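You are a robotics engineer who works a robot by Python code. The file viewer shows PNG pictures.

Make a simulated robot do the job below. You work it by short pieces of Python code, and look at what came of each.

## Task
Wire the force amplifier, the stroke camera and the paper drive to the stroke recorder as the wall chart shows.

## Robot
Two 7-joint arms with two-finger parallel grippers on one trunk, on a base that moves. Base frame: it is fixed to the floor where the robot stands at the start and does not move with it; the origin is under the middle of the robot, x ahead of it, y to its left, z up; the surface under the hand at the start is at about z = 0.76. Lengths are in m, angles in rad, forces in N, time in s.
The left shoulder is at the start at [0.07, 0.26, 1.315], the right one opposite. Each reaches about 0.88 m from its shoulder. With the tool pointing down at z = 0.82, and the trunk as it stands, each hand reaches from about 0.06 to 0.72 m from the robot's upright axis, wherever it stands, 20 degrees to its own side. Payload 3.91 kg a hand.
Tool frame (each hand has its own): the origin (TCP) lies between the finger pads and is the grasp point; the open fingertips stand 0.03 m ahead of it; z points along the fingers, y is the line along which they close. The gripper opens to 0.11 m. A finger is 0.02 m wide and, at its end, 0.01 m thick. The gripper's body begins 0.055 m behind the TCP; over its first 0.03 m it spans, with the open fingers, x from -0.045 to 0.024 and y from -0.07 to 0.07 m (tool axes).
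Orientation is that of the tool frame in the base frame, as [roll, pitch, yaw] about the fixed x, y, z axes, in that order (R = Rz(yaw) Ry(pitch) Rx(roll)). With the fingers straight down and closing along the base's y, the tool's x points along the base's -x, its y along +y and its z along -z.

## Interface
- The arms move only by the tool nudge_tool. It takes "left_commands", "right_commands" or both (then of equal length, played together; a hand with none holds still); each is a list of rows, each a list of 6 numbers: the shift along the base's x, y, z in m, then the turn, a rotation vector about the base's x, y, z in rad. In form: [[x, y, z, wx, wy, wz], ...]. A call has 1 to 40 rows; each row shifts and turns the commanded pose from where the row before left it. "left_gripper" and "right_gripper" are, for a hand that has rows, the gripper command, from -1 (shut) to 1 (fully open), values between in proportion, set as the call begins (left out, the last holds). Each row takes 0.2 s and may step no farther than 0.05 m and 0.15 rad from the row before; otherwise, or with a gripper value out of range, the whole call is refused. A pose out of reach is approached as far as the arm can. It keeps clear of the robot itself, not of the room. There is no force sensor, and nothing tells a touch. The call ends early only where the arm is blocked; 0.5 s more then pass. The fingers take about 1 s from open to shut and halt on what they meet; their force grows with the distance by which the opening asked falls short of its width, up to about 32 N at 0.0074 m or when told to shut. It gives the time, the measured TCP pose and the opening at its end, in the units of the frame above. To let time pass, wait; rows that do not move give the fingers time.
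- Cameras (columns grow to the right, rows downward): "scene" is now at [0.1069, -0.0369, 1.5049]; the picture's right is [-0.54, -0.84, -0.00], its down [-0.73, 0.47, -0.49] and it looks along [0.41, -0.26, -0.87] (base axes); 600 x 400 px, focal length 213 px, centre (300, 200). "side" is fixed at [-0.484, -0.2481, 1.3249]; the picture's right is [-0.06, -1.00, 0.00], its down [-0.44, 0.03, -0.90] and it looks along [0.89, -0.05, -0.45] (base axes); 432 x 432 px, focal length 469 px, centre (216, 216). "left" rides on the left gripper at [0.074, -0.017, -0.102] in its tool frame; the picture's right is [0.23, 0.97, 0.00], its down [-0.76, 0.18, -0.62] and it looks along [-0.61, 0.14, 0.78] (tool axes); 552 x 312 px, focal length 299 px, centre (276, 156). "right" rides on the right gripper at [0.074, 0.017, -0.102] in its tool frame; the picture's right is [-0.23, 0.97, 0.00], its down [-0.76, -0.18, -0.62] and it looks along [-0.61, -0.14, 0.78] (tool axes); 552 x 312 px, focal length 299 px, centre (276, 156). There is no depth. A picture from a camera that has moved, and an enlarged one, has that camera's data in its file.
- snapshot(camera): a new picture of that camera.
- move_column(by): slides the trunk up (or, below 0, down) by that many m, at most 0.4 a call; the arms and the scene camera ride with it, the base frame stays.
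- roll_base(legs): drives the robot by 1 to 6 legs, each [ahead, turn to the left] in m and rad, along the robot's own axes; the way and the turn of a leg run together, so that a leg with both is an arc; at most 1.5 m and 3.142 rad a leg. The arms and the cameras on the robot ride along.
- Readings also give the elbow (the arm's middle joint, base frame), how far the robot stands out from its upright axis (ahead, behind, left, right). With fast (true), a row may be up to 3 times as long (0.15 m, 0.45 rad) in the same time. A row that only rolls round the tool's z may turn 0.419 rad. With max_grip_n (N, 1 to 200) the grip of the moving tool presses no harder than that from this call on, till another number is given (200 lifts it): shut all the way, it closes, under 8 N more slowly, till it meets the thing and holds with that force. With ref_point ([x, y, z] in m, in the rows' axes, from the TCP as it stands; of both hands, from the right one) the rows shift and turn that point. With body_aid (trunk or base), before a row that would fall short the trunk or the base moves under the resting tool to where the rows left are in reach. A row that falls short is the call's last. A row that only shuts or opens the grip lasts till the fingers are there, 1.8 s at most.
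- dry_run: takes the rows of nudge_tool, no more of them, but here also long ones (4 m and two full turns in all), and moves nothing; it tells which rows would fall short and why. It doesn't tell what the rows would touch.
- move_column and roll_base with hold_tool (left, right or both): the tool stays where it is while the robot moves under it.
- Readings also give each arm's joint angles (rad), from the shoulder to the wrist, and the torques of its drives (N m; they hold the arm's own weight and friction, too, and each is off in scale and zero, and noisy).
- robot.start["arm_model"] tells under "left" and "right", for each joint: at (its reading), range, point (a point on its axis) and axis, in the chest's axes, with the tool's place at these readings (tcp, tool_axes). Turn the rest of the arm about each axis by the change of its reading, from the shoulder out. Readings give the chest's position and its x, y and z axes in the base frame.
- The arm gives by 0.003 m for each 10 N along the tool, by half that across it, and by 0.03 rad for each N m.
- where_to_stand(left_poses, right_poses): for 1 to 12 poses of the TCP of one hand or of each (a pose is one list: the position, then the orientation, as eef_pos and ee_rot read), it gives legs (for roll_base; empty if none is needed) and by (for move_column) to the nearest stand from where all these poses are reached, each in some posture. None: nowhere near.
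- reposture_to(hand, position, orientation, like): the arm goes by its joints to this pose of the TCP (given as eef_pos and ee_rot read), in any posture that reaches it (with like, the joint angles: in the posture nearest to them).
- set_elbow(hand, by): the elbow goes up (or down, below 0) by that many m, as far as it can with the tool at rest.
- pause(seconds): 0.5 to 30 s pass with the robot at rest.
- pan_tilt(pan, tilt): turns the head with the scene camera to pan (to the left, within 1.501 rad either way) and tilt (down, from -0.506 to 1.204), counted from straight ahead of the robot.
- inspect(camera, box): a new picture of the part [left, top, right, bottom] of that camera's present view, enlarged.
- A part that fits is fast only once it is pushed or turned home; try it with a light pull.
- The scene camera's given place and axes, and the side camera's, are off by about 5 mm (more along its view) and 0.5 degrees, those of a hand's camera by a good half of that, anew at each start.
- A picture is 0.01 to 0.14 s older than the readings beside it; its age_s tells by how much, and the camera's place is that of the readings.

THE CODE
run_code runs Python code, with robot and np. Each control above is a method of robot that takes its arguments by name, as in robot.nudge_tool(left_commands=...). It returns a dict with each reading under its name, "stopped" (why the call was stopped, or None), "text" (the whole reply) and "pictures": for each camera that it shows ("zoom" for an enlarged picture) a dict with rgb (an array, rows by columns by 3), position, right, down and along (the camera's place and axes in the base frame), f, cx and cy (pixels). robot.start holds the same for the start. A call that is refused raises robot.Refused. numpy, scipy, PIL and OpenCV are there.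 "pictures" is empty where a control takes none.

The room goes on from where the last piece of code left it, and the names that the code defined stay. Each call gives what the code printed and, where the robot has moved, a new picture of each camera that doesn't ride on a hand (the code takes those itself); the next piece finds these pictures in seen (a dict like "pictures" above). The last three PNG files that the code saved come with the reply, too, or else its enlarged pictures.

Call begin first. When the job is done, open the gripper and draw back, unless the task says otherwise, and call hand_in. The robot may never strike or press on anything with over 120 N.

Request:
begin()

```text
The code runs in /workdir/runs/start0.
time_s: 0.0
left_eef_pos: [0.5238, -0.0071, 1.164]
left_ee_rot: [3.14, -0.001, 3.141]
left_finger_gap: 0.1103
left_joint angles: [2.286, -0.195, -2.391, 1.566, -0.586, 0.703, -2.89]
left_joint torques: [19.32, 5.95, 3.31, -6.63, -0.01, 0.06, -0.03]
left_elbow: [0.3623, 0.1671, 1.5376]
right_eef_pos: [0.4294, -0.4618, 1.0817]
right_ee_rot: [3.141, 0.001, 3.14]
right_finger_gap: 0.1098
right_joint angles: [-0.714, 2.234, 0.325, 2.026, -0.918, 0.23, 2.45]
right_joint torques: [14.8, 10.46, 4.74, -1.13, 0.08, -0.11, 0.06]
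right_elbow: [0.2488, -0.5541, 1.4791]
trunk travel left (down, up): [-0.825, 0.115]
robot x, y, heading: [-0.0039, 0.001, 0.001]
stands out: [0.573, 0.284, 0.327, 0.637]
chest position: [0.0004, -0.0007, 1.3157]
chest axes: [[1.0, 0.0, -0.0002], [0.0, 1.0, 0.0002], [0.0002, -0.0002, 1.0]]
head pan, tilt: [-0.571, 1.061]
at 0 s; pictures: scene, side
```

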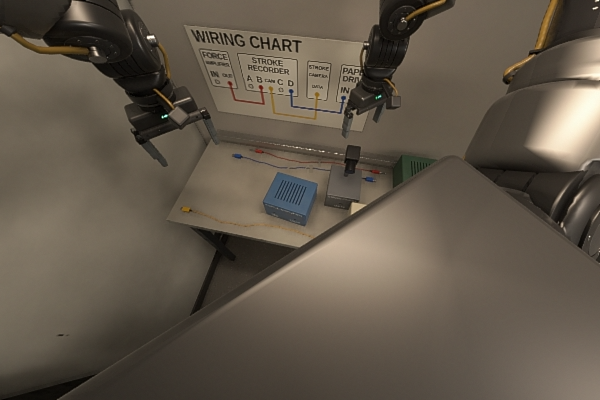

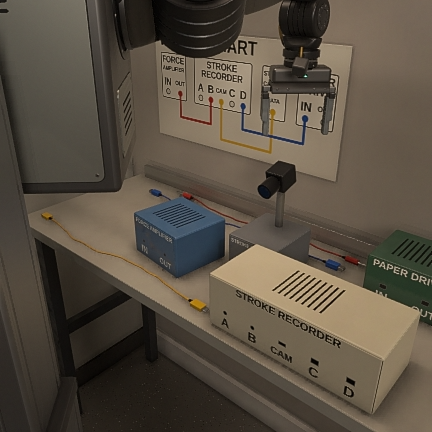

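```python
from PIL import Image
import json
def save(p,name,s=1):
    im=Image.fromarray(np.asarray(p['rgb']).astype(np.uint8))
    if s!=1: im=im.resize((int(im.width*s),int(im.height*s)),Image.LANCZOS)
    im.save(name)
print(robot.start.keys())
print(robot.start['arm_model'])
r=robot.inspect(camera='scene',box=[170,10,400,150]); save(r['pictures']['zoom'],'a.png'); print(r['text'])
l=robot.snapshot(camera='left'); save(l['pictures']['left'],'l.png',2)
l=robot.snapshot(camera='right'); save(l['pictures']['right'],'r.png',2)
print(l['text'])
```

```text
dict_keys(['stopped', 'text', 'time_s', 'left_eef_pos', 'left_ee_rot', 'left_finger_gap', 'left_joint angles', 'left_joint torques', 'left_elbow', 'right_eef_pos', 'right_ee_rot', 'right_finger_gap', 'right_joint angles', 'right_joint torques', 'right_elbow', 'trunk travel left (down, up)', 'robot x, y, heading', 'stands out', 'chest position', 'chest axes', 'head pan, tilt', 'pictures', 'arm_model'])
{'left': {'at': [2.28603, -0.19513, -2.3911, 1.56539, -0.58643, 0.70389, -2.88939], 'range': [[-1.15192, 2.96706], [-0.40143, 2.56563], [-2.56563, 2.56563], [0.03491, 2.51327], [-1.46608, 1.46608], [-2.00713, 2.00713], [-3.00197, 3.00197]], 'point': [[0.0698, 0.1881, 0.0], [0.0698, 0.2605, 0.0], [0.1538, 0.2385, 0.0731], [0.3618, 0.1664, 0.2237], [0.4737, 0.005, 0.0964], [0.5223, -0.0076, 0.0372], [0.5223, -0.0076, -0.0178]], 'axis': [[0.0, -1.0, 0.0002], [-0.6559, 0.0002, 0.7549], [-0.7405, 0.1937, -0.6435], [0.5544, 0.7173, -0.422], [-0.7385, 0.1902, -0.6469], [0.2494, 0.9684, -0.0001], [0.0005, -0.0001, 1.0]], 'slides': [False, False, False, False, False, False, False], 'tcp': [0.5222, -0.0075, -0.1528], 'tool_axes': [[-1.0, -0.0001, 0.0005], [-0.0001, 1.0, 0.0001], [-0.0005, 0.0001, -1.0]]}, 'right': {'at': [-0.71471,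 2.23367, 0.3255, 2.02668, -0.91822, 0.22969, 2.45009], 'range': [[-1.15192, 2.96706], [-0.40143, 2.56563], [-2.56563, 2.56563], [0.03491, 2.51327], [-1.46608, 1.46608], [-2.00713, 2.00713], [-3.00197, 3.00197]], 'point': [[0.0698, -0.1875, 0.0001], [0.0698, -0.2598, 0.0001], [0.1156, -0.3493, 0.0529], [0.2497, -0.5519, 0.1628], [0.4153, -0.4497, 0.0326], [0.4289, -0.461, -0.0429], [0.4289, -0.461, -0.0979]], 'axis': [[0.0, -1.0, 0.0002], [-0.7554, 0.0002, 0.6553], [0.4033, -0.7881, 0.4651], [0.2478, 0.5833, 0.7735], [0.7499, -0.621, 0.2281], [0.6378, 0.7702, -0.0001], [0.0002, -0.0003, -1.0]], 'slides': [False, False, False, False, False, False, False], 'tcp': [0.4289, -0.461, -0.2329], 'tool_axes': [[-1.0, 0.0001, -0.0002], [0.0001, 1.0, -0.0003], [0.0002, -0.0003, -1.0]]}}
2.61 times; it has an f, cx and cy of its own
taken
at 0 s; pictures: a.png, l.png, r.png
```

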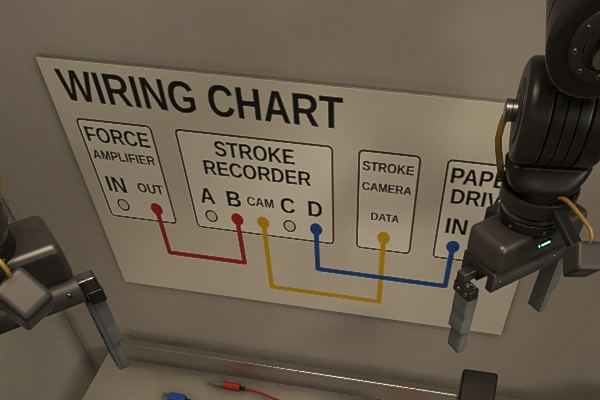

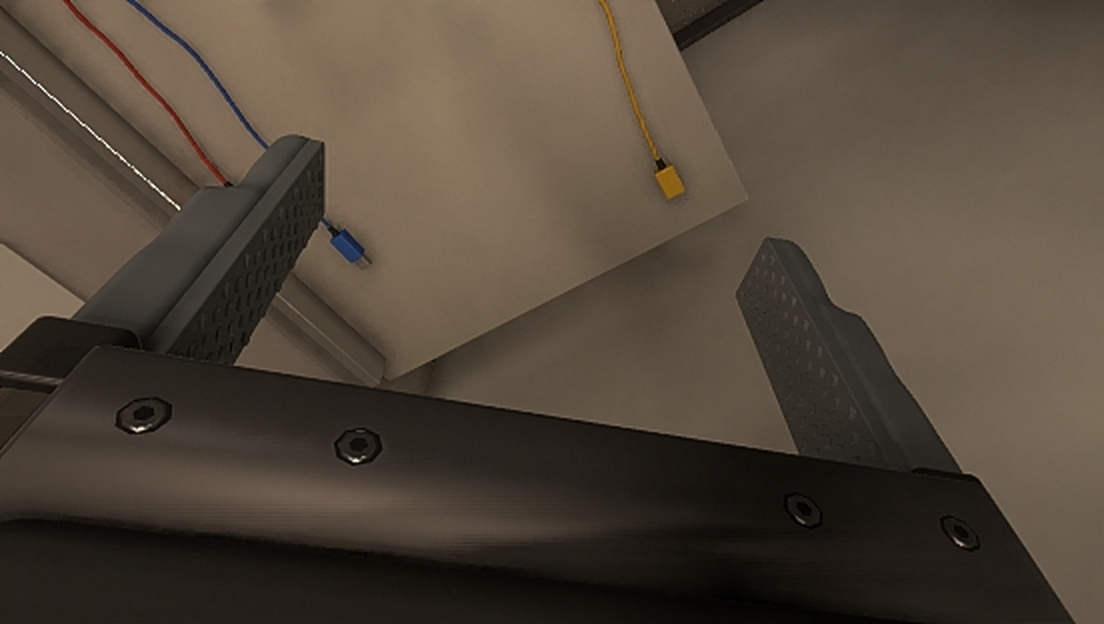

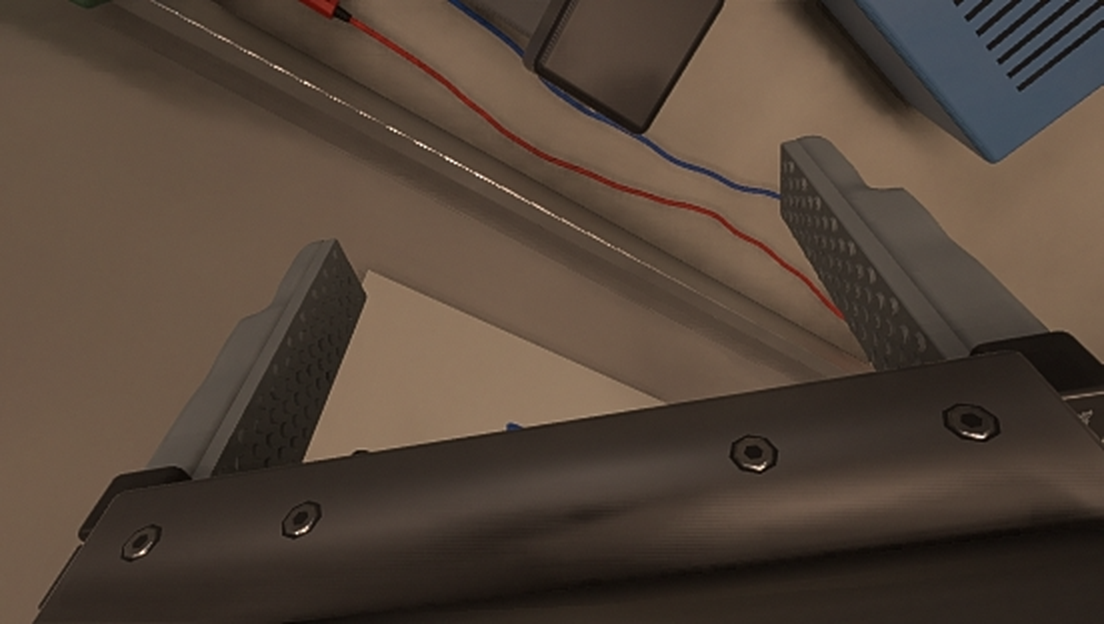

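```python
r=robot.inspect(camera='side',box=[200,230,432,432]); save(r['pictures']['zoom'],'a.png',2); print(r['text'])
r=robot.inspect(camera='side',box=[20,150,240,330]); save(r['pictures']['zoom'],'b.png',2); print(r['text'])
r=robot.inspect(camera='scene',box=[160,120,440,260]); save(r['pictures']['zoom'],'c.png',2); print(r['text'])
print({k:v for k,v in r['pictures']['zoom'].items() if k!='rgb'})
```

```text
1.86 times; it has an f, cx and cy of its own
1.96 times; it has an f, cx and cy of its own
2.14 times; it has an f, cx and cy of its own
{'position': array([ 0.1069, -0.0369,  1.5049]), 'right': array([-5.41e-01, -8.41e-01, -1.00e-04]), 'down': array([-0.7342,  0.4723, -0.4876]), 'along': array([ 0.4102, -0.2637, -0.873 ]), 'f': 455.5, 'cx': 300.0, 'cy': 221.4, 'age_s': 0.029}
at 0 s; pictures: a.png, b.png, c.png
```

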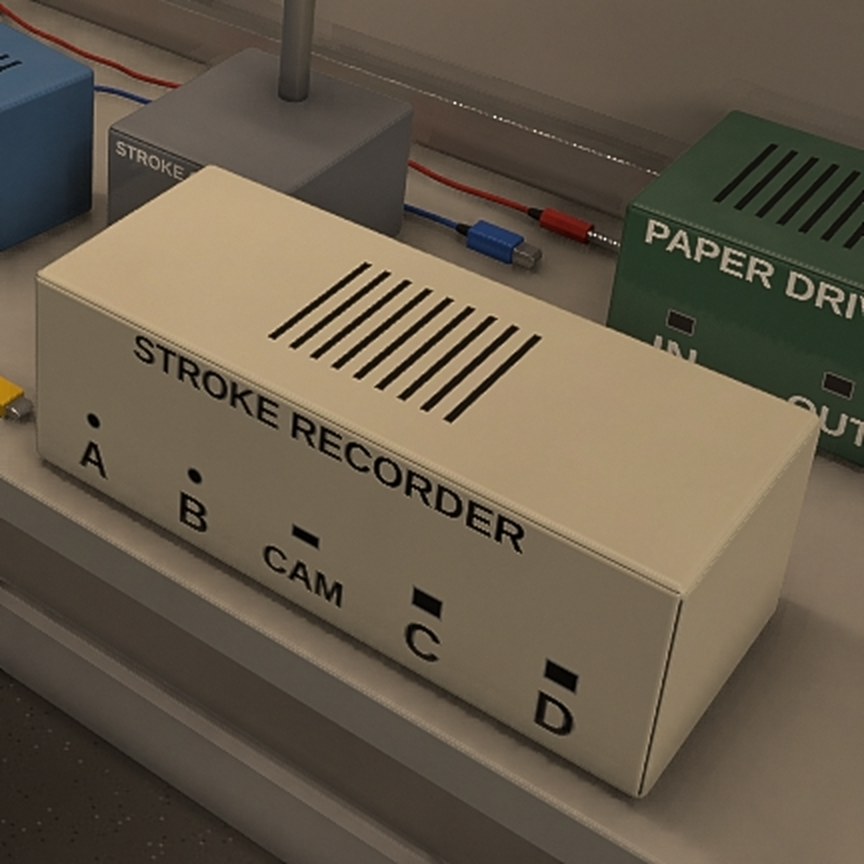

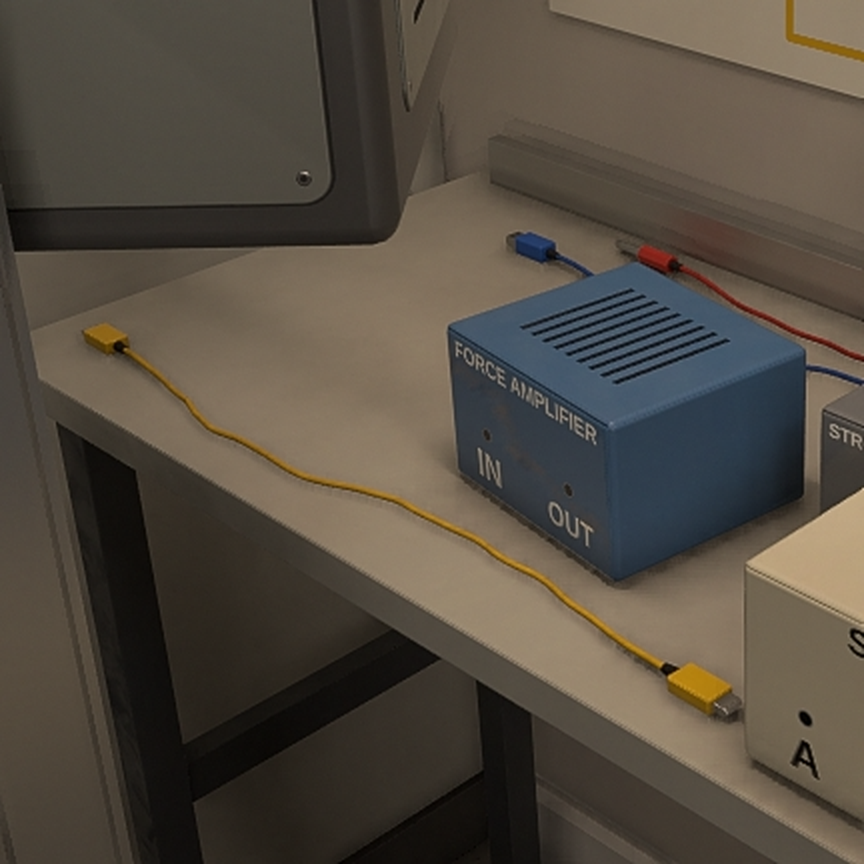

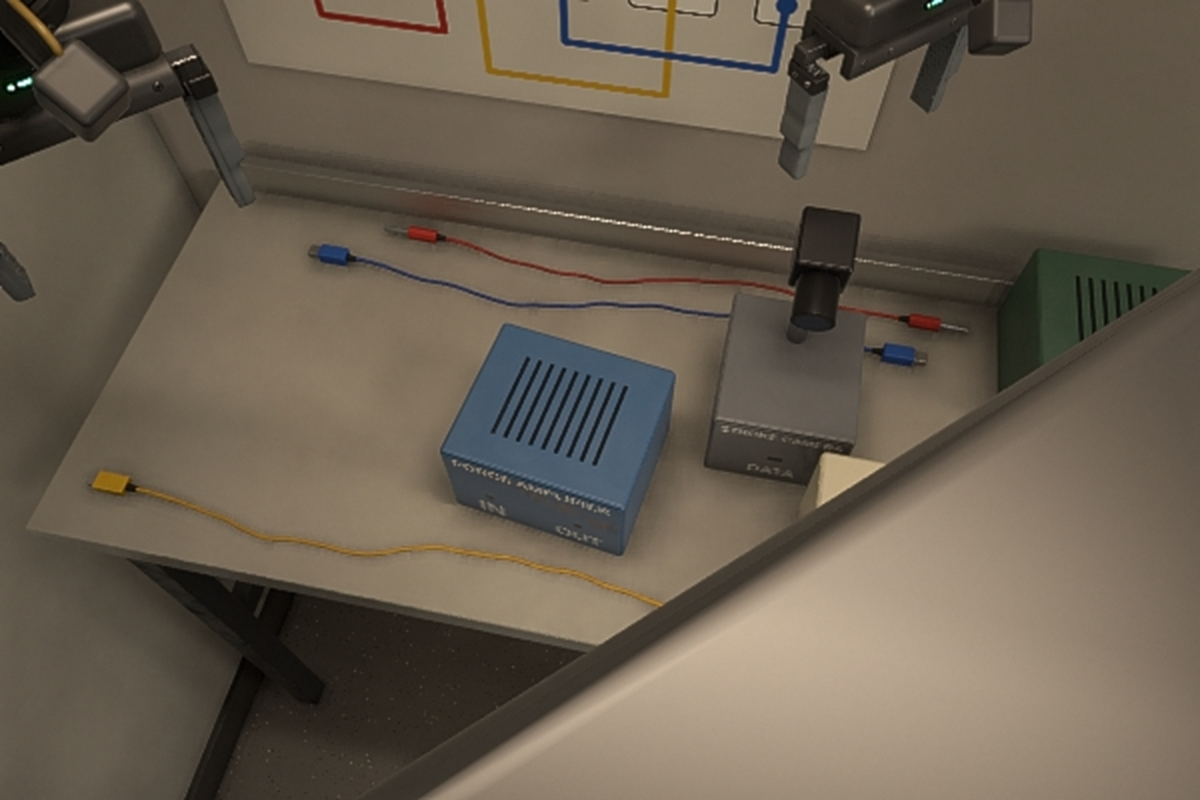

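```python
np.set_printoptions(precision=4,suppress=True,linewidth=150)
def ray(p,u,v):
    d=np.array(p['along'])+np.array(p['right'])*(u-p['cx'])/p['f']+np.array(p['down'])*(v-p['cy'])/p['f']
    return np.array(p['position']),d/np.linalg.norm(d)
def onz(p,u,v,z):
    o,d=ray(p,u,v); return o+d*(z-o[2])/d[2]
def proj(p,X):
    d=np.array(X)-np.array(p['position']); z=d@np.array(p['along'])
    return np.array([p['cx']+p['f']*(d@np.array(p['right']))/z,p['cy']+p['f']*(d@np.array(p['down']))/z])
def tri(*obs):
    A=np.zeros((3,3));b=np.zeros(3);rs=[]
    for p,u,v in obs:
        o,d=ray(p,u,v);M=np.eye(3)-np.outer(d,d);A+=M;b+=M@o;rs.append((o,M))
    X=np.linalg.solve(A,b)
    return X,np.array([np.linalg.norm(M@(X-o)) for o,M in rs])
sc0=r['pictures']['zoom']
sA=robot.inspect(camera='side',box=[200,230,432,432])['pictures']['zoom']
sB=robot.inspect(camera='side',box=[20,150,240,330])['pictures']['zoom']
print(sA['f'],sA['cx'],sA['cy'],sA['rgb'].shape)
def T(a,b,S): return tri((sc0,a[0]/2,a[1]/2),(S,b[0]/2,b[1]/2))
for n,a,b,S in [('yel L',(111,482),(105,337),sB),('blue L',(333,255),(535,246),sB),('red L',(421,234),(658,259),sB),
 ('amp top FL',(443,450),(448,327),sB),('amp top FR',(630,506),(608,425),sB),('amp top BR',(675,374),(805,349),sB),('amp top BL',(507,324),(637,263),sB),
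 ('amp bot FR',(621,553),(617,581),sB),('amp OUT',(578,525),(568,490),sB),('amp IN',(490,496),(487,435),sB),
 ('blue R',(898,354),(493,242),sA),('red R',(923,322),(566,225),sA),('cam top FL',(712,418),(110,129),sA),('cam top BR',(866,313),(411,103),sA),('rec top BL',(822,454),(209,166),sA),('pd top BL',(1038,251),(738,111),sA)]:
    print(n,*T(a,b,S))
for n,a in [('tbl FL',(27,527)),('tbl F',(585,647)),('tbl BL',(222,183)),('tbl B',(990,303))]:
    print(n,onz(sc0,a[0]/2,a[1]/2,0.76))
for n,a in [('rec bot FL',(41,460)),('rec bot FR',(640,797)),('rec bot BR',(777,608)),('tbl F',(0,475)),('tbl F',(640,864)),('yel R',(5,395))]:
    print(n,onz(sA,a[0]/2,a[1]/2,0.76))
```

```text
874.1 29.8 29.8 (432, 432, 3)
yel L [0.6556 0.1348 0.7712] [0.001 0.001]
blue L [ 0.7899 -0.1457  0.7724] [0.0001 0.0001]
red L [ 0.7698 -0.2372  0.7682] [0.0003 0.0003]
amp top FL [ 0.4714 -0.1202  0.8618] [0.0011 0.0011]
amp top FR [ 0.3465 -0.216   0.8654] [0.0033 0.0033]
amp top BR [ 0.4308 -0.3205  0.8618] [0.0001 0.0001]
amp top BL [ 0.552  -0.2266  0.8628] [0.0002 0.0002]
amp bot FR [ 0.3516 -0.215   0.7653] [0.0012 0.0012]
amp OUT [ 0.3784 -0.1891  0.8069] [0.0006 0.0006]
amp IN [ 0.4416 -0.1405  0.807 ] [0.0006 0.0006]
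blue R [ 0.3781 -0.5562  0.769 ] [0.0017 0.0017]
red R [ 0.3942 -0.6047  0.7684] [0.0009 0.0009]
cam top FL [ 0.3849 -0.3272  0.8475] [0.0002 0.0002]
cam top BR [ 0.3957 -0.503   0.8537] [0.001 0.001]
rec top BL [ 0.3016 -0.3715  0.8696] [0.0001 0.0001]
pd top BL [ 0.362  -0.6798  0.8601] [0.0004 0.0004]
tbl FL [0.6608 0.2138 0.76  ]
tbl F [ 0.2999 -0.1461  0.76  ]
tbl BL [ 0.9636 -0.0871  0.76  ]
tbl B [ 0.3787 -0.6866  0.76  ]
rec bot FL [ 0.2048 -0.2787  0.76  ]
rec bot FR [-0.0121 -0.5037  0.76  ]
rec bot BR [ 0.0847 -0.6008  0.76  ]
tbl F [ 0.1947 -0.258   0.76  ]
tbl F [-0.0422 -0.4928  0.76  ]
yel R [ 0.2582 -0.2624  0.76  ]
at 0 s; pictures: 008_zoom.png, 009_zoom.png
```

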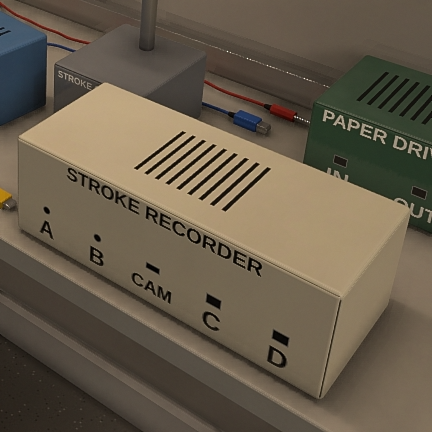

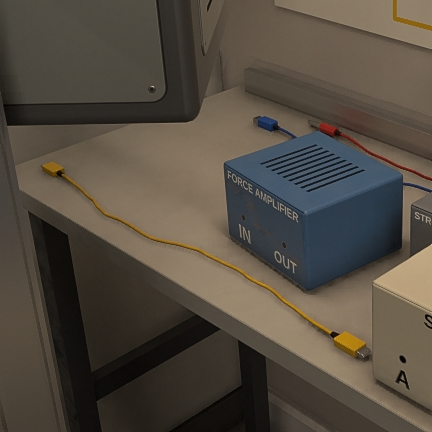

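```python
ims=[]
for pan,tilt in [(1.45,0.6),(0.3,0.5),(-1.45,0.6),(-0.785,0.3)]:
    robot.pan_tilt(pan=pan,tilt=tilt)
    p=robot.snapshot(camera='scene')['pictures']['scene']; ims.append(p)
    print(p['position'])
save({'rgb':np.vstack([np.hstack([ims[0]['rgb'],ims[1]['rgb']]),np.hstack([ims[2]['rgb'],ims[3]['rgb']])])},'a.png',1.3)
```

```text
[0.0614 0.0902 1.5422]
[0.14   0.0275 1.5514]
[ 0.0613 -0.0911  1.5422]
[ 0.1185 -0.069   1.5704]
at 8 s; pictures: scene, side, a.png
```

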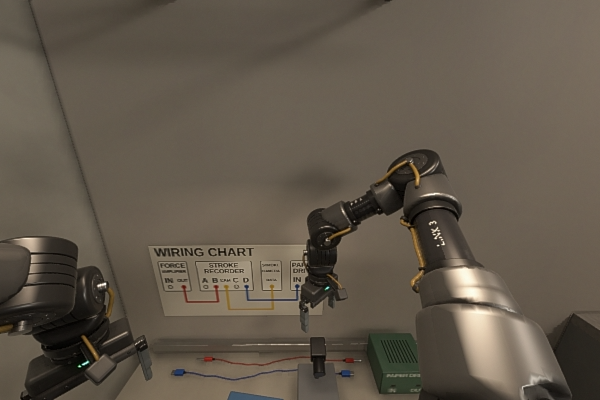

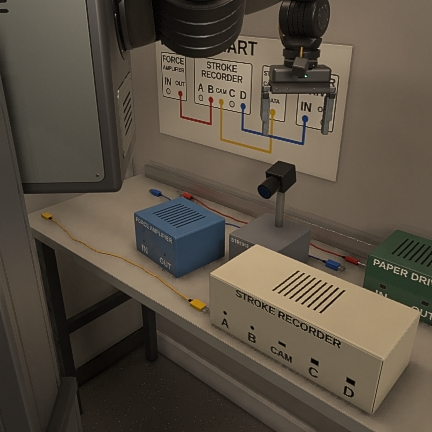

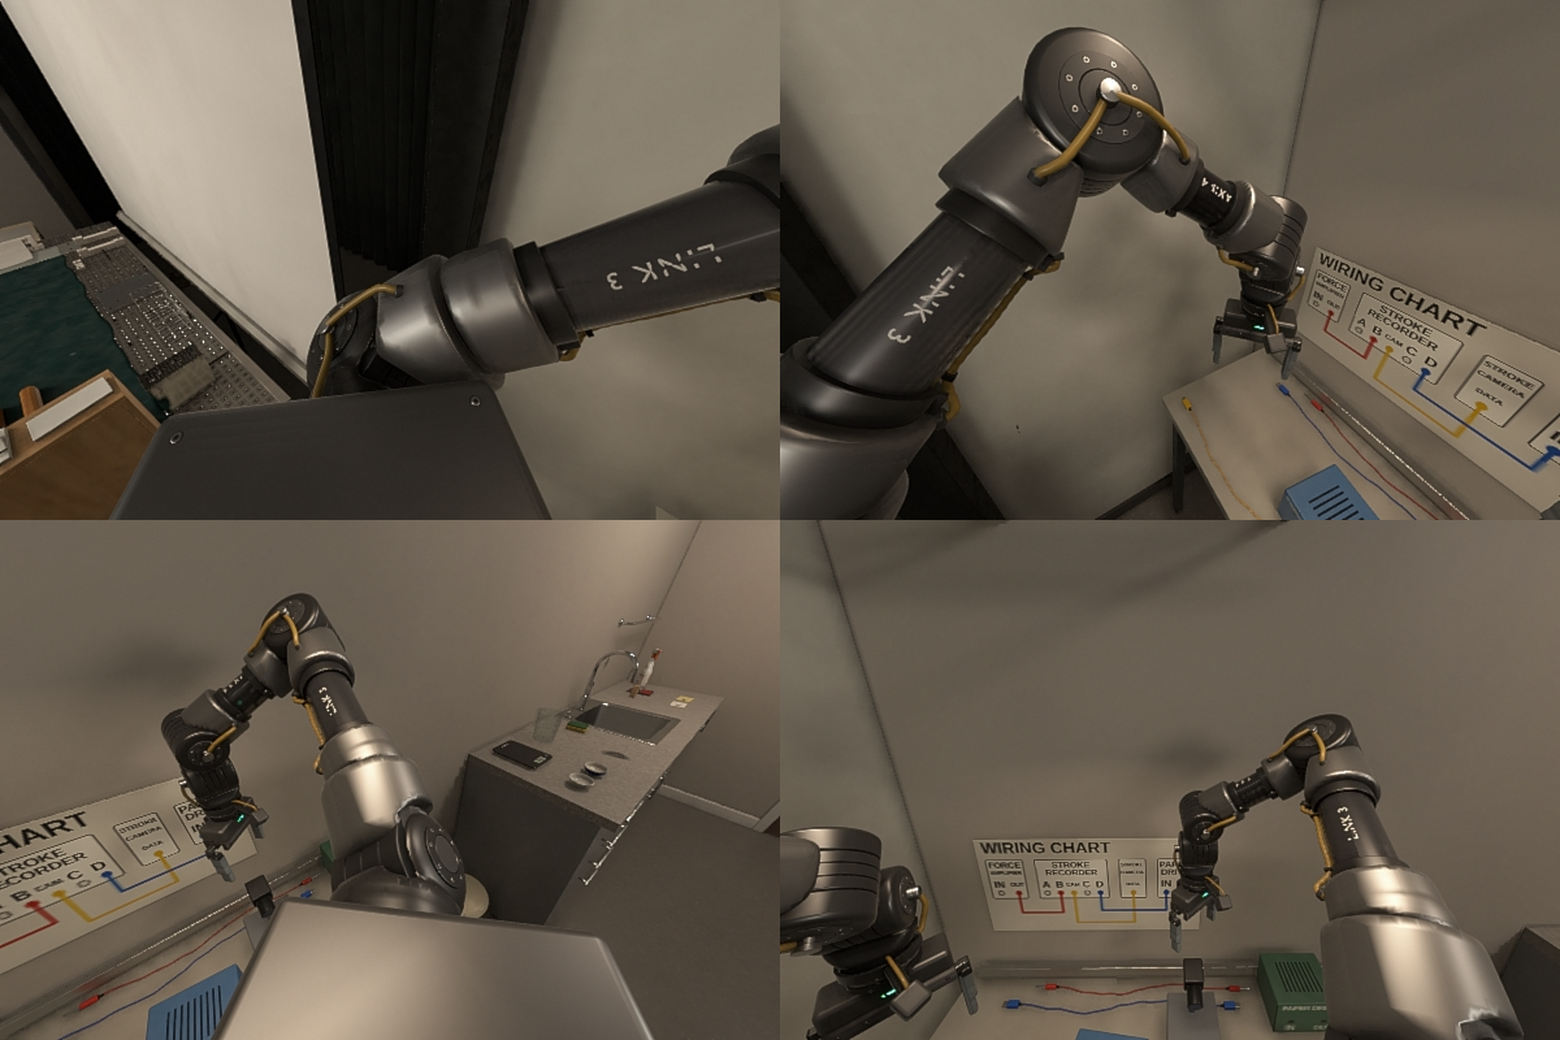

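```python
r=robot.roll_base(legs=[[0,-0.785],[-0.10,0]]); print(r['text'])
r=robot.pan_tilt(pan=0,tilt=0.95); 
p=robot.snapshot(camera='scene')['pictures']['scene']; save(p,'a.png',2); sc1=p
```

```text
time_s: 11.7
left_eef_pos: [0.2929, -0.3082, 1.1605]
left_ee_rot: [3.139, -0.004, 2.351]
left_finger_gap: 0.1103
left_joint angles: [2.286, -0.195, -2.391, 1.566, -0.586, 0.703, -2.89]
left_joint torques: [19.05, 5.25, 2.91, -5.92, -0.06, 0.09, -0.01]
left_elbow: [0.3036, -0.0676, 1.5383]
right_eef_pos: [-0.0931, -0.5604, 1.0801]
right_ee_rot: [3.141, -0.003, 2.352]
right_finger_gap: 0.1098
right_joint angles: [-0.714, 2.232, 0.325, 2.026, -0.918, 0.23, 2.449]
right_joint torques: [15.13, 11.06, 4.84, -1.7, 0.04, 0.04, 0.06]
right_elbow: [-0.2845, -0.4951, 1.4768]
trunk travel left (down, up): [-0.825, 0.115]
robot x, y, heading: [-0.0689, 0.0681, -0.784]
stands out: [0.576, 0.284, 0.326, 0.637]
chest position: [-0.069, 0.0681, 1.3142]
chest axes: [[0.7051, -0.7091, -0.0027], [0.7091, 0.7051, 0.0005], [0.0015, -0.0022, 1.0]]
head pan, tilt: [-0.787, 0.302]
at 13 s; pictures: scene, side, a.png
```

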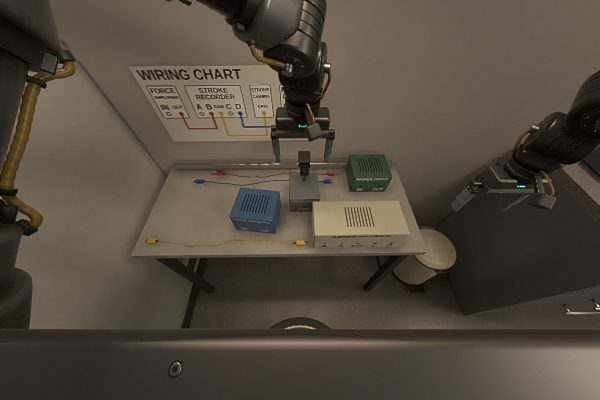

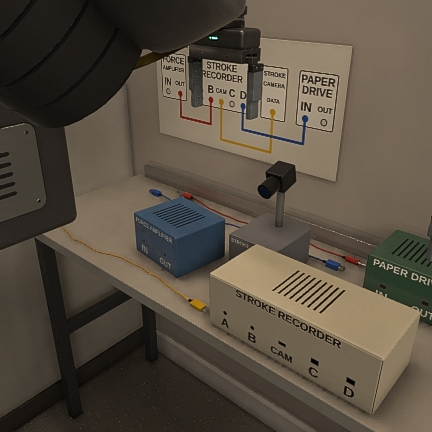

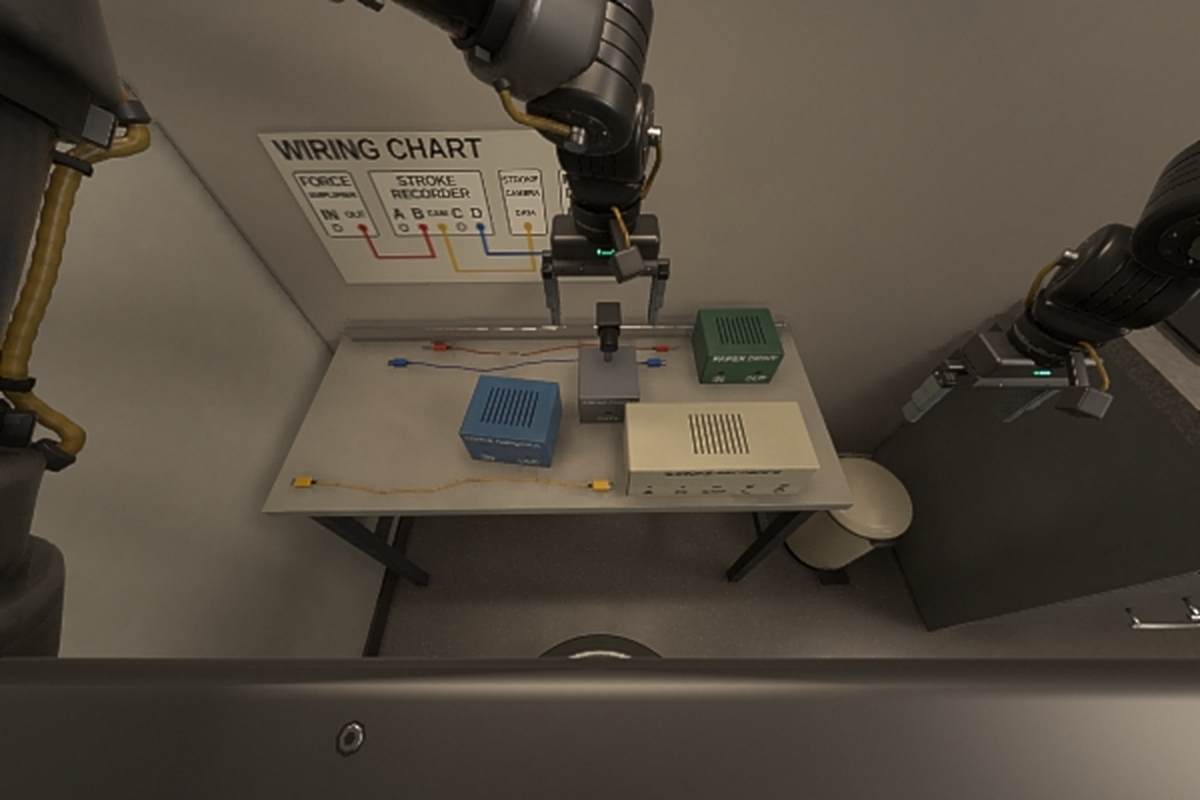

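```python
from scipy.spatial.transform import Rotation as Rot
import cv2, time
Bm=Rot.from_euler('z',-np.pi/4).as_matrix()   # bench->base
def tob(p):
    q=dict(p)
    for k in ('position','right','down','along'): q[k]=Bm.T@np.array(p[k])
    return q
S={}
def upd(r):
    for k,v in r.items():
        if k not in('pictures','text'): S[k]=v
    if r.get('stopped'): print('STOPPED:',r['stopped'])
    return r
upd(r)
def pose(h):
    return Bm.T@np.array(S[h+'_eef_pos']), Bm.T@Rot.from_euler('xyz',S[h+'_ee_rot']).as_matrix()
R0=np.diag([-1.,1,-1])
def ori(yaw=0,tilt=0,roll=0):
    # degrees. yaw: direction of tool -x; tilt: fingers lean to that direction; roll about that direction
    return Rot.from_euler('z',yaw,degrees=True).as_matrix()@Rot.from_euler('x',roll,degrees=True).as_matrix()@Rot.from_euler('y',-tilt,degrees=True).as_matrix()@R0
def ytr(R):
    a=Rot.from_matrix(R@R0.T).as_euler('ZXY',degrees=True); return np.array([a[0],-a[2],a[1]])
def rows_between(p0,Ra,p1,Rb,n):
    dp=Bm@(np.array(p1)-p0)/n; w=Bm@Rot.from_matrix(Rb@Ra.T).as_rotvec()/n
    return [list(map(float,np.r_[dp,w]))]*n
def nsteps(p0,Ra,p1,Rb,step,ast):
    return int(max(1,np.ceil(np.linalg.norm(np.array(p1)-p0)/step),np.ceil(np.linalg.norm(Rot.from_matrix(Rb@Ra.T).as_rotvec())/ast)))
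def path_rows(h,wps,step=0.03,ast=0.1):
    p0,Ra=pose(h); rows=[]
    for p1,Rb in wps:
        if Rb is None: Rb=Ra
        if p1 is None: p1=p0
        p1=np.array(p1,float)
        rows+=rows_between(p0,Ra,p1,Rb,nsteps(p0,Ra,p1,Rb,step,ast)); p0,Ra=p1,Rb
    return rows
def show(h):
    p,R=pose(h); print(h,p,ytr(R).round(2),'gap',S[h+'_finger_gap'],'q',np.array(S[h+'_joint angles']).round(2),'elbow',(Bm.T@np.array(S[h+'_elbow'])).round(2))
def go(h,*wps,step=0.03,ast=0.1,grip=None,quiet=False,**kw):
    rows=path_rows(h,wps,step,ast)
    while rows:
        a={h+'_commands':rows[:40]}; rows=rows[40:]
        if grip is not None: a[h+'_gripper']=grip
        r=upd(robot.nudge_tool(**a,**kw))
        if r.get('stopped'): print(r['text'][:600]); break
    if not quiet: show(h)
    return r
def dry(h,*wps):
    rows=path_rows(h,wps,0.1,0.3)
    r=robot.dry_run(**{h+'_commands':rows}); print(r['text']); return r
def snap(c):
    r=robot.snapshot(camera=c); return tob(r['pictures'][c])
def zoom(c,box):
    r=robot.inspect(camera=c,box=[int(round(b)) for b in box]); return tob(r['pictures']['zoom'])
sc1b=tob(sc1); sd=snap('side'); sc0b=tob(sc0)
z1=zoom('scene',[125,140,285,260]); save(z1,'a.png',2)
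z2=zoom('scene',[275,140,435,260]); save(z2,'b.png',2)
z3=zoom('side',[130,20,432,280]); save(z3,'c.png',2)
show('left');show('right')
```

```text
left [ 0.4232 -0.0084  1.1621] [-0.18  0.06  0.15] gap 0.1103 q [ 2.29 -0.2  -2.39  1.57 -0.59  0.7  -2.89] elbow [0.26 0.17 1.54]
right [ 0.3274 -0.4629  1.0811] [-0.18 -0.06 -0.02] gap 0.1098 q [-0.71  2.23  0.32  2.03 -0.92  0.23  2.45] elbow [ 0.15 -0.55  1.48]
at 13 s; pictures: a.png, b.png, c.png
```

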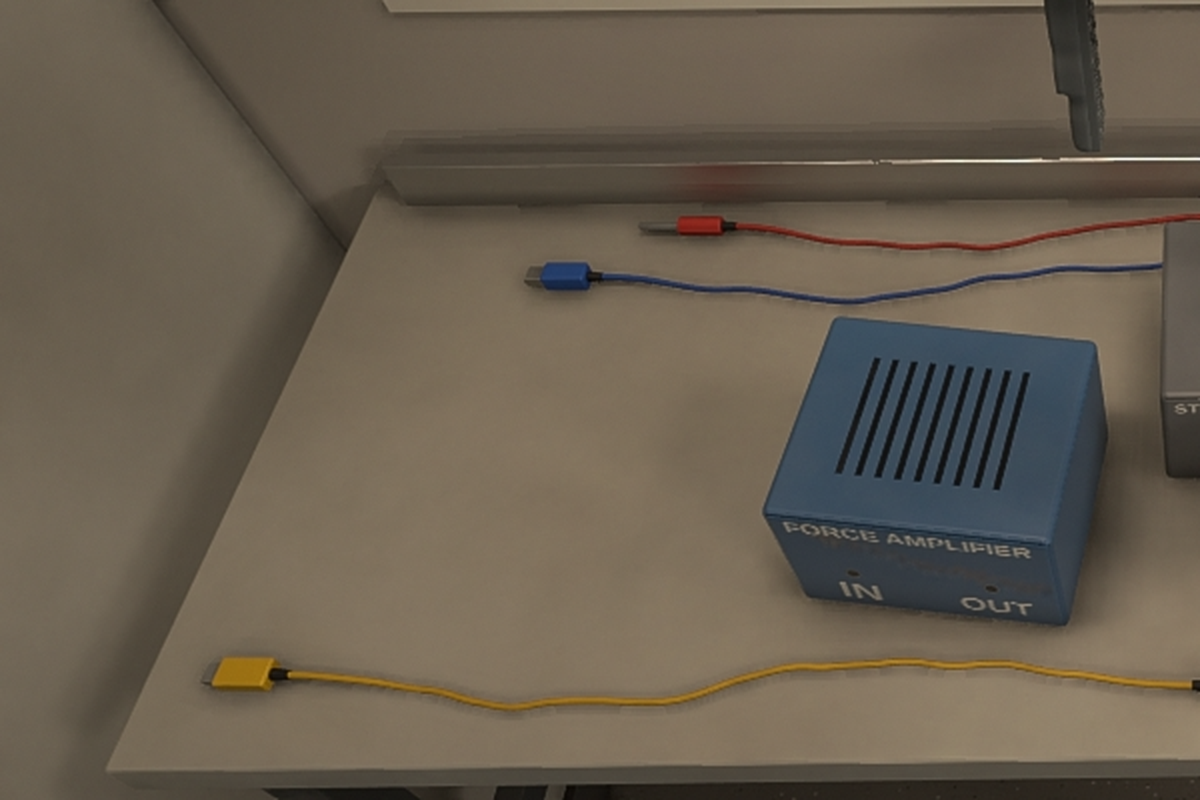

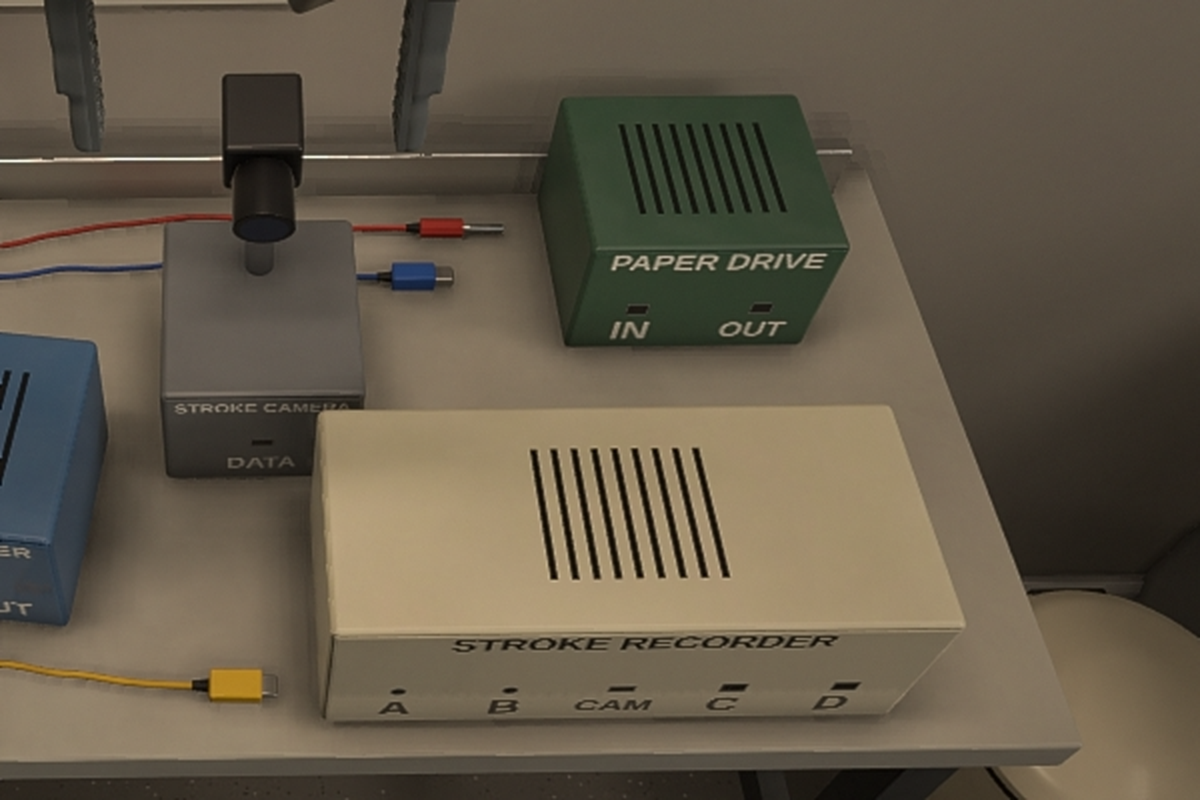

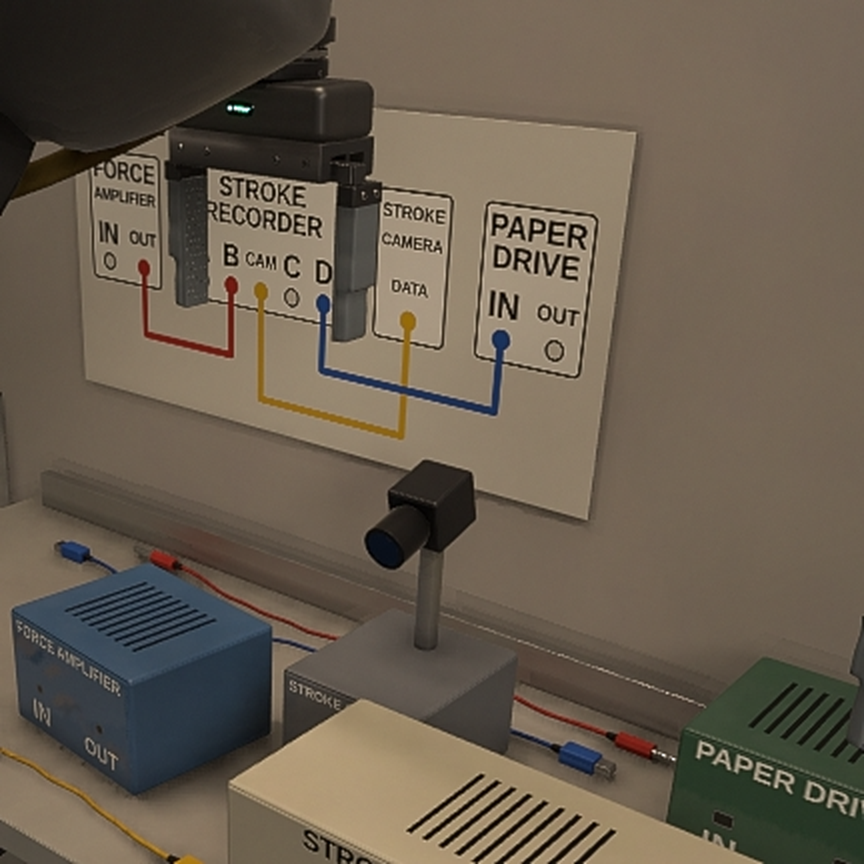

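```python
sAb=tob(sA); sBb=tob(sB)
def T2(n,*o):
    X,e=tri(*[(p,u/s,v/s) for p,u,v,s in o]); print(n,X,e); return X
T2('chart BL',(z1,390,12,2),(z3,85,380,2))
T2('chart TL',(sc1b,258,133,2),(sc0b,0,0,2)) if 0 else None
T2('chart BR',(sc0b,866,149,2),(z3,588,520,2))
T2('camhead TBL',(z2,223,75,2),(z3,425,461,2))
T2('camhead TBR',(z2,301,75,2),(z3,473,473,2))
T2('camhead TFR',(z2,303,150,2),(z3,437,509,2))
T2('lens',(z2,264,226,2),(z3,383,548,2))
T2('rail L bot front',(z1,405,204,2),(z3,44,503,2))
T2('rail L top front',(z1,388,166,2),(z3,42,474,2))
sock={}
for n,a,b in [('A',(398,691),(94,421)),('B',(510,690),(195,476)),('CAM',(621,689),(305,538)),('C',(733,687),(427,603)),('D',(845,686),(561,675)),('PIN',(637,310),(680,322)),('POUT',(761,308),(838,384))]:
    sock[n]=T2(n,(z2,*a,2),(sAb,*b,2))
sock['OUT']=T2('OUT',(z1,991,589,2),(sBb,568,490,2))
sock['AIN']=T2('AIN',(z1,853,573,2),(sBb,487,435,2))
T2('DATA',(z2,261,442,2),(sc0b,774,459,2))
for n,a,b in [('recTFL',(331,631),(38,275)),('recTFR',(962,626),(682,594)),('recTBR',(889,406),(818,424)),('recTBL',(318,410),(209,166)),('camTFL',(162,394),(110,129)),('camTBR',(351,222),(411,103)),('pdTFL',(594,247),(629,205)),('blueR',(413,276),(493,242)),('redR',(441,227),(566,225))]:
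    T2(n,(z2,*a,2),(sAb,*b,2))
T2('yelR',(z2,236,685,2),(sBb,700,688,2))
T2('yelL',(z1,244,673,2),(sBb,105,337,2))
T2('blueL',(z1,565,276,2),(sBb,535,246,2))
T2('redL',(z1,700,225,2),(sBb,658,259,2))
print(onz(z1,108/2,768/2,.76),onz(z2,1080/2,747/2,.76))
print(onz(z1,345/2,250/2,0.76))
```

```text
chart BL [0.7639 0.5415 0.9137] [0.0003 0.0003]
chart BR [ 0.7762 -0.0513  0.9104] [0.0009 0.0009]
camhead TBL [0.6143 0.0027 0.9911] [0.0002 0.0002]
camhead TBR [ 0.6127 -0.0394  0.9926] [0.0001 0.0001]
camhead TFR [ 0.5699 -0.0395  0.9782] [0.0005 0.0005]
lens [ 0.538  -0.0185  0.9533] [0.0009 0.0009]
rail L bot front [0.7346 0.5906 0.7679] [0.001 0.001]
rail L top front [0.7324 0.5848 0.8056] [0.0011 0.0011]
A [ 0.3388 -0.0896  0.8057] [0.0004 0.0004]
B [ 0.3389 -0.1494  0.806 ] [0.0004 0.0004]
CAM [ 0.3395 -0.2091  0.805 ] [0.0006 0.0006]
C [ 0.3401 -0.269   0.8057] [0.0006 0.0006]
D [ 0.3401 -0.3288  0.8065] [0.0005 0.0005]
PIN [ 0.5997 -0.2616  0.8061] [0.0007 0.0007]
POUT [ 0.6006 -0.3413  0.8064] [0.0008 0.0008]
OUT [0.4004 0.1335 0.8072] [0.0002 0.0002]
AIN [0.4105 0.2121 0.8076] [0.0003 0.0003]
DATA [ 0.4994 -0.019   0.8062] [0. 0.]
recTFL [ 0.3432 -0.0504  0.8682] [0.0005 0.0005]
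recTFR [ 0.3438 -0.3662  0.8692] [0.0008 0.0008]
recTBR [ 0.4785 -0.3663  0.868 ] [0.002 0.002]
recTBL [ 0.4776 -0.049   0.8692] [0.0007 0.0007]
camTFL [0.503  0.0393 0.849 ] [0.0012 0.0012]
camTBR [ 0.6327 -0.0767  0.8546] [0.0002 0.0002]
pdTFL [ 0.6058 -0.2236  0.8586] [0.0017 0.0017]
blueR [ 0.6598 -0.126   0.7691] [0.0014 0.0014]
redR [ 0.7051 -0.1494  0.7694] [0.0011 0.0011]
yelR [ 0.3599 -0.0031  0.7672] [0.0004 0.0004]
yelL [0.3671 0.5571 0.7723] [0.0007 0.0007]
blueL [0.6608 0.4545 0.7729] [0. 0.]
redL [0.7099 0.3737 0.7701] [0.0002 0.0002]
[0.3172 0.6183 0.76  ] [ 0.3244 -0.4721  0.76  ]
[0.6967 0.6245 0.76  ]
at 13 s; pictures: none, as the robot has not moved
```

```python
dry('right',([0.25,-0.35,0.98],ori(0,20)),([0.26,-0.27,0.83],ori(0,48)))
dry('left',([0.42,0.25,1.1],ori(0,0)),([0.40,0.15,1.0],ori(-60,10)),([0.365,0.05,0.9],ori(-90,0)))
dry('left',([0.42,0.35,1.1],ori(40,0)),([0.367,0.5,0.9],ori(90,0)),([0.367,0.557,0.79],ori(90,0)))
dry('left',([0.5,0.35,1.1],ori(40,0)),([0.66,0.45,0.9],ori(90,0)),([0.66,0.45,0.79],ori(90,0)))
dry('right',([0.45,-0.3,1.1],ori(-40,0)),([0.66,-0.14,1.05],ori(-90,0)),([0.66,-0.126,0.79],ori(-90,0)))
```

```text
right hand would fall short: row 3, 4 (row 3: joint 1, 2, 4 at its end (1 is at the shoulder); short by 0.071 m and 0.209 rad; another posture of the arm reaches the last pose; with body_aid the robot looks for a place from which the rows are in reach)
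left hand would fall short: row 2, 3, 4, 5, 6, 7, 8, 9 (row 2: joint 3, 7 at its end (1 is at the shoulder); short by 0.045 m and 0.0 rad; another posture of the arm reaches the last pose; with body_aid the robot looks for a place from which the rows are in reach)
every row is in reach
left hand would fall short: row 4, 6, 7, 8, 9 (row 4: joint 3, 7 at its end (1 is at the shoulder); short by 0.025 m and 0.035 rad; no clear posture reaches the last pose from here; it does with the base 0.1 m ahead and 0.0 to the left and the trunk moved by -0.3; with body_aid the robot looks for a place from which the rows are in reach)
right hand would fall short: row 2, 3, 4, 5, 6, 7, 8, 9 (row 2: joint 1, 7 at its end (1 is at the shoulder); short by 0.005 m and 0.017 rad; no clear posture reaches the last pose from here; it does with the base 0.1 m ahead and 0.0 to the left and the trunk moved by -0.15; with body_aid the robot looks for a place from which the rows are in reach)
at 13 s; pictures: scene, side
```

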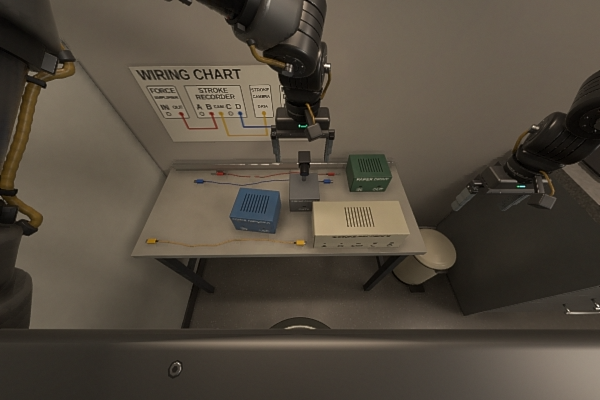

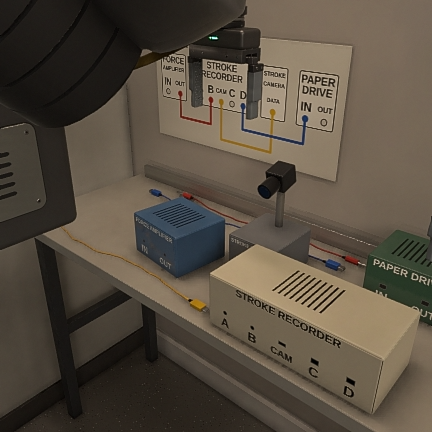

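```python
from scipy.optimize import least_squares
AM=robot.start['arm_model']
def fk_all(h,q):
    m=AM[h]; R=np.eye(3); t=np.zeros(3); pts=[];axs=[]
    for i in range(7):
        a=np.array(m['axis'][i]); a/=np.linalg.norm(a); p=np.array(m['point'][i])
        pts.append(R@p+t); axs.append(R@a)
        th=q[i]-m['at'][i]; K=np.array([[0,-a[2],a[1]],[a[2],0,-a[0]],[-a[1],a[0],0]])
        Ri=np.eye(3)+np.sin(th)*K+(1-np.cos(th))*K@K
        t=t+R@(p-Ri@p); R=R@Ri
    return R@np.array(m['tcp'])+t, R@np.array(m['tool_axes']).T, np.array(pts), np.array(axs)
def chest():
    return Bm.T@np.array(S['chest position']), Bm.T@np.array(S['chest axes'])
print(chest())
for h in('left','right'):
    c,C=chest(); p,R,pts,_=fk_all(h,S[h+'_joint angles']); print(c+C@p,pose(h)[0]); print(C@R); print(c+(C@pts.T).T)
def ik(h,p,R,q0,c=None,w=0.02,iters=60,qref=None):
    if c is None: c=chest()[0]
    rg=np.array(AM[h]['range']); mid=rg.mean(1); hw=(rg[:,1]-rg[:,0])/2
    q=np.array(q0,float); pt=np.array(p)-c
    for it in range(iters):
        P,Q,pts,axs=fk_all(h,q)
        e=np.r_[pt-P,0.3*Rot.from_matrix(R@Q.T).as_rotvec()]
        J=np.vstack([np.cross(axs,P-pts).T,0.3*axs.T])
        Jp=J.T@np.linalg.inv(J@J.T+1e-4*np.eye(6))
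        x=(q-mid)/hw
        g=-x**5*0.3 if it<iters-8 else np.zeros(7)
        dq=Jp@e+(np.eye(7)-np.linalg.pinv(J)@J)@g*w/0.02
        dq*=min(1,0.4/max(1e-9,np.abs(dq).max()))
        q=np.clip(q+dq,rg[:,0]+0.01,rg[:,1]-0.01)
    P,Q,pts,axs=fk_all(h,q)
    err=np.linalg.norm(np.r_[pt-P,0.3*Rot.from_matrix(R@Q.T).as_rotvec()])
    marg=np.minimum(q-rg[:,0],rg[:,1]-q).min()
    return q,err,marg,pts+c
def ikall(h,p,R,c=None,n=30,pr=True):
    rg=np.array(AM[h]['range']); rs=np.random.RandomState(0); out=[]
    for i in range(n):
        q,e,m,pts=ik(h,p,R,rs.uniform(rg[:,0],rg[:,1]),c)
        if e<1e-3 and not any(np.abs(q-o[0]).max()<0.35 for o in out): out.append((q,m,pts))
    out.sort(key=lambda o:-o[1])
    if pr:
        for q,m,pts in out: print('  ',q.round(2),'marg %.2f'%m,'elbow',pts[3].round(2),'wrist',pts[4].round(2))
    return out
t0=time.time()
for dz in(0,-0.15):
  c=chest()[0]+[0,0,dz]
  print('dz',dz)
  for h,p,R in [('right',[0.30,-0.27,0.83],ori(0,0)),('right',[0.30,-0.27,0.83],ori(0,30)),('left',[0.36,0.13,0.83],ori(0,0)),('left',[0.36,0.13,0.83],ori(0,30))]:
    print(h,p,ytr(R)); ikall(h,p,R,c,n=16)
print(time.time()-t0)
```

```text
(array([-0.0999,  0.0005,  1.3147]), array([[-0.0028, -1.    , -0.0001],
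       [ 1.    , -0.0028,  0.0002],
       [-0.0002, -0.0001,  1.    ]]))
[-0.0938  0.5226  1.1617] [ 0.4232 -0.0084  1.1621]
[[ 0.0018 -1.      0.0003]
 [-1.     -0.0018 -0.0004]
 [ 0.0004 -0.0004 -1.    ]]
[[-0.2882  0.0698  1.3147]
 [-0.3606  0.0696  1.3147]
 [-0.3389  0.1536  1.3877]
 [-0.2674  0.3619  1.5383]
 [-0.1063  0.4741  1.4109]
 [-0.0938  0.5227  1.3517]
 [-0.0938  0.5227  1.2967]]
[0.3602 0.4306 1.0817] [ 0.3274 -0.4629  1.0811]
[[ 0.002  -1.     -0.0009]
 [-1.     -0.002   0.0006]
 [-0.0006  0.0009 -1.    ]]
[[0.0874 0.0708 1.3148]
 [0.1597 0.071  1.3148]
 [0.2492 0.117  1.3675]
 [0.4517 0.2514 1.4773]
 [0.3492 0.4169 1.3472]
 [0.3604 0.4306 1.2717]
 [0.3604 0.4306 1.2167]]
dz 0
right [0.3, -0.27, 0.83] [-0. -0.  0.]
   [ 0.    0.05 -0.05  1.94  0.15 -1.94 -0.09] marg 0.06 elbow [ 0.   -0.28  0.94] wrist [ 0.23 -0.26  0.99]
   [ 0.03  0.19 -0.26  1.93  0.51 -1.96 -0.22] marg 0.05 elbow [ 0.01 -0.32  0.94] wrist [ 0.23 -0.25  0.99]
right [0.3, -0.27, 0.83] [-0. 30.  0.]
   [-0.16  0.43 -0.2   2.1  -0.7  -1.26  1.11] marg 0.41 elbow [-0.05 -0.41  0.97] wrist [ 0.16 -0.34  1.  ]
   [ 0.32  0.85 -1.    2.1  -0.64 -1.18  1.8 ] marg 0.41 elbow [ 0.07 -0.53  1.07] wrist [ 0.2  -0.34  1.03]
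   [-0.25  0.14  0.04  2.11 -0.52 -1.3   0.57] marg 0.41 elbow [-0.09 -0.31  0.94] wrist [ 0.14 -0.31  0.98]
   [-0.26 -0.02  0.12  2.11 -0.29 -1.32  0.18] marg 0.38 elbow [-0.1  -0.26  0.94] wrist [ 0.13 -0.28  0.97]
left [0.36, 0.13, 0.83] [-0. -0.  0.]
   [ 0.21 -0.04 -0.37  1.69  0.11 -1.9   0.27] marg 0.11 elbow [0.08 0.23 0.95] wrist [0.29 0.15 1.  ]
left [0.36, 0.13, 0.83] [-0. 30.  0.]
   [ 0.3   0.37 -0.82  1.88 -0.58 -1.43  1.46] marg 0.58 elbow [0.1  0.38 0.98] wrist [0.25 0.21 1.  ]
   [ 0.22  0.32 -0.97  1.88  0.59 -1.43  0.42] marg 0.58 elbow [0.07 0.35 0.96] wrist [0.2  0.16 0.97]
   [ 0.17  0.15 -0.9   1.83  1.17 -1.37 -0.27] marg 0.29 elbow [0.05 0.29 0.95] wrist [0.19 0.11 0.97]
dz -0.15
right [0.3, -0.27, 0.83] [-0. -0.  0.]
right [0.3, -0.27, 0.83] [-0. 30.  0.]
   [-0.03  0.34 -0.3   2.48  0.39 -1.87  0.06] marg 0.03 elbow [-0.01 -0.38  0.8 ] wrist [ 0.15 -0.27  0.94]
   [ 0.3   0.77 -0.98  2.49  0.91 -1.81  0.26] marg 0.02 elbow [ 0.07 -0.5   0.89] wrist [ 0.15 -0.29  0.94]
left [0.36, 0.13, 0.83] [-0. -0.  0.]
left [0.36, 0.13, 0.83] [-0. 30.  0.]
   [ 1.72  0.12 -2.21  2.21 -1.23 -0.7  -2.62] marg 0.23 elbow [0.35 0.28 1.2 ] wrist [0.27 0.11 1.07]
   [ 0.27  0.18 -0.62  2.23 -0.01 -1.91  0.66] marg 0.09 elbow [0.09 0.31 0.81] wrist [0.23 0.17 0.94]
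   [ 0.47  0.37 -1.    2.22  0.46 -1.92  0.6 ] marg 0.09 elbow [0.15 0.37 0.85] wrist [0.23 0.17 0.94]
6.383525371551514
at 13 s; pictures: none, as the robot has not moved
```

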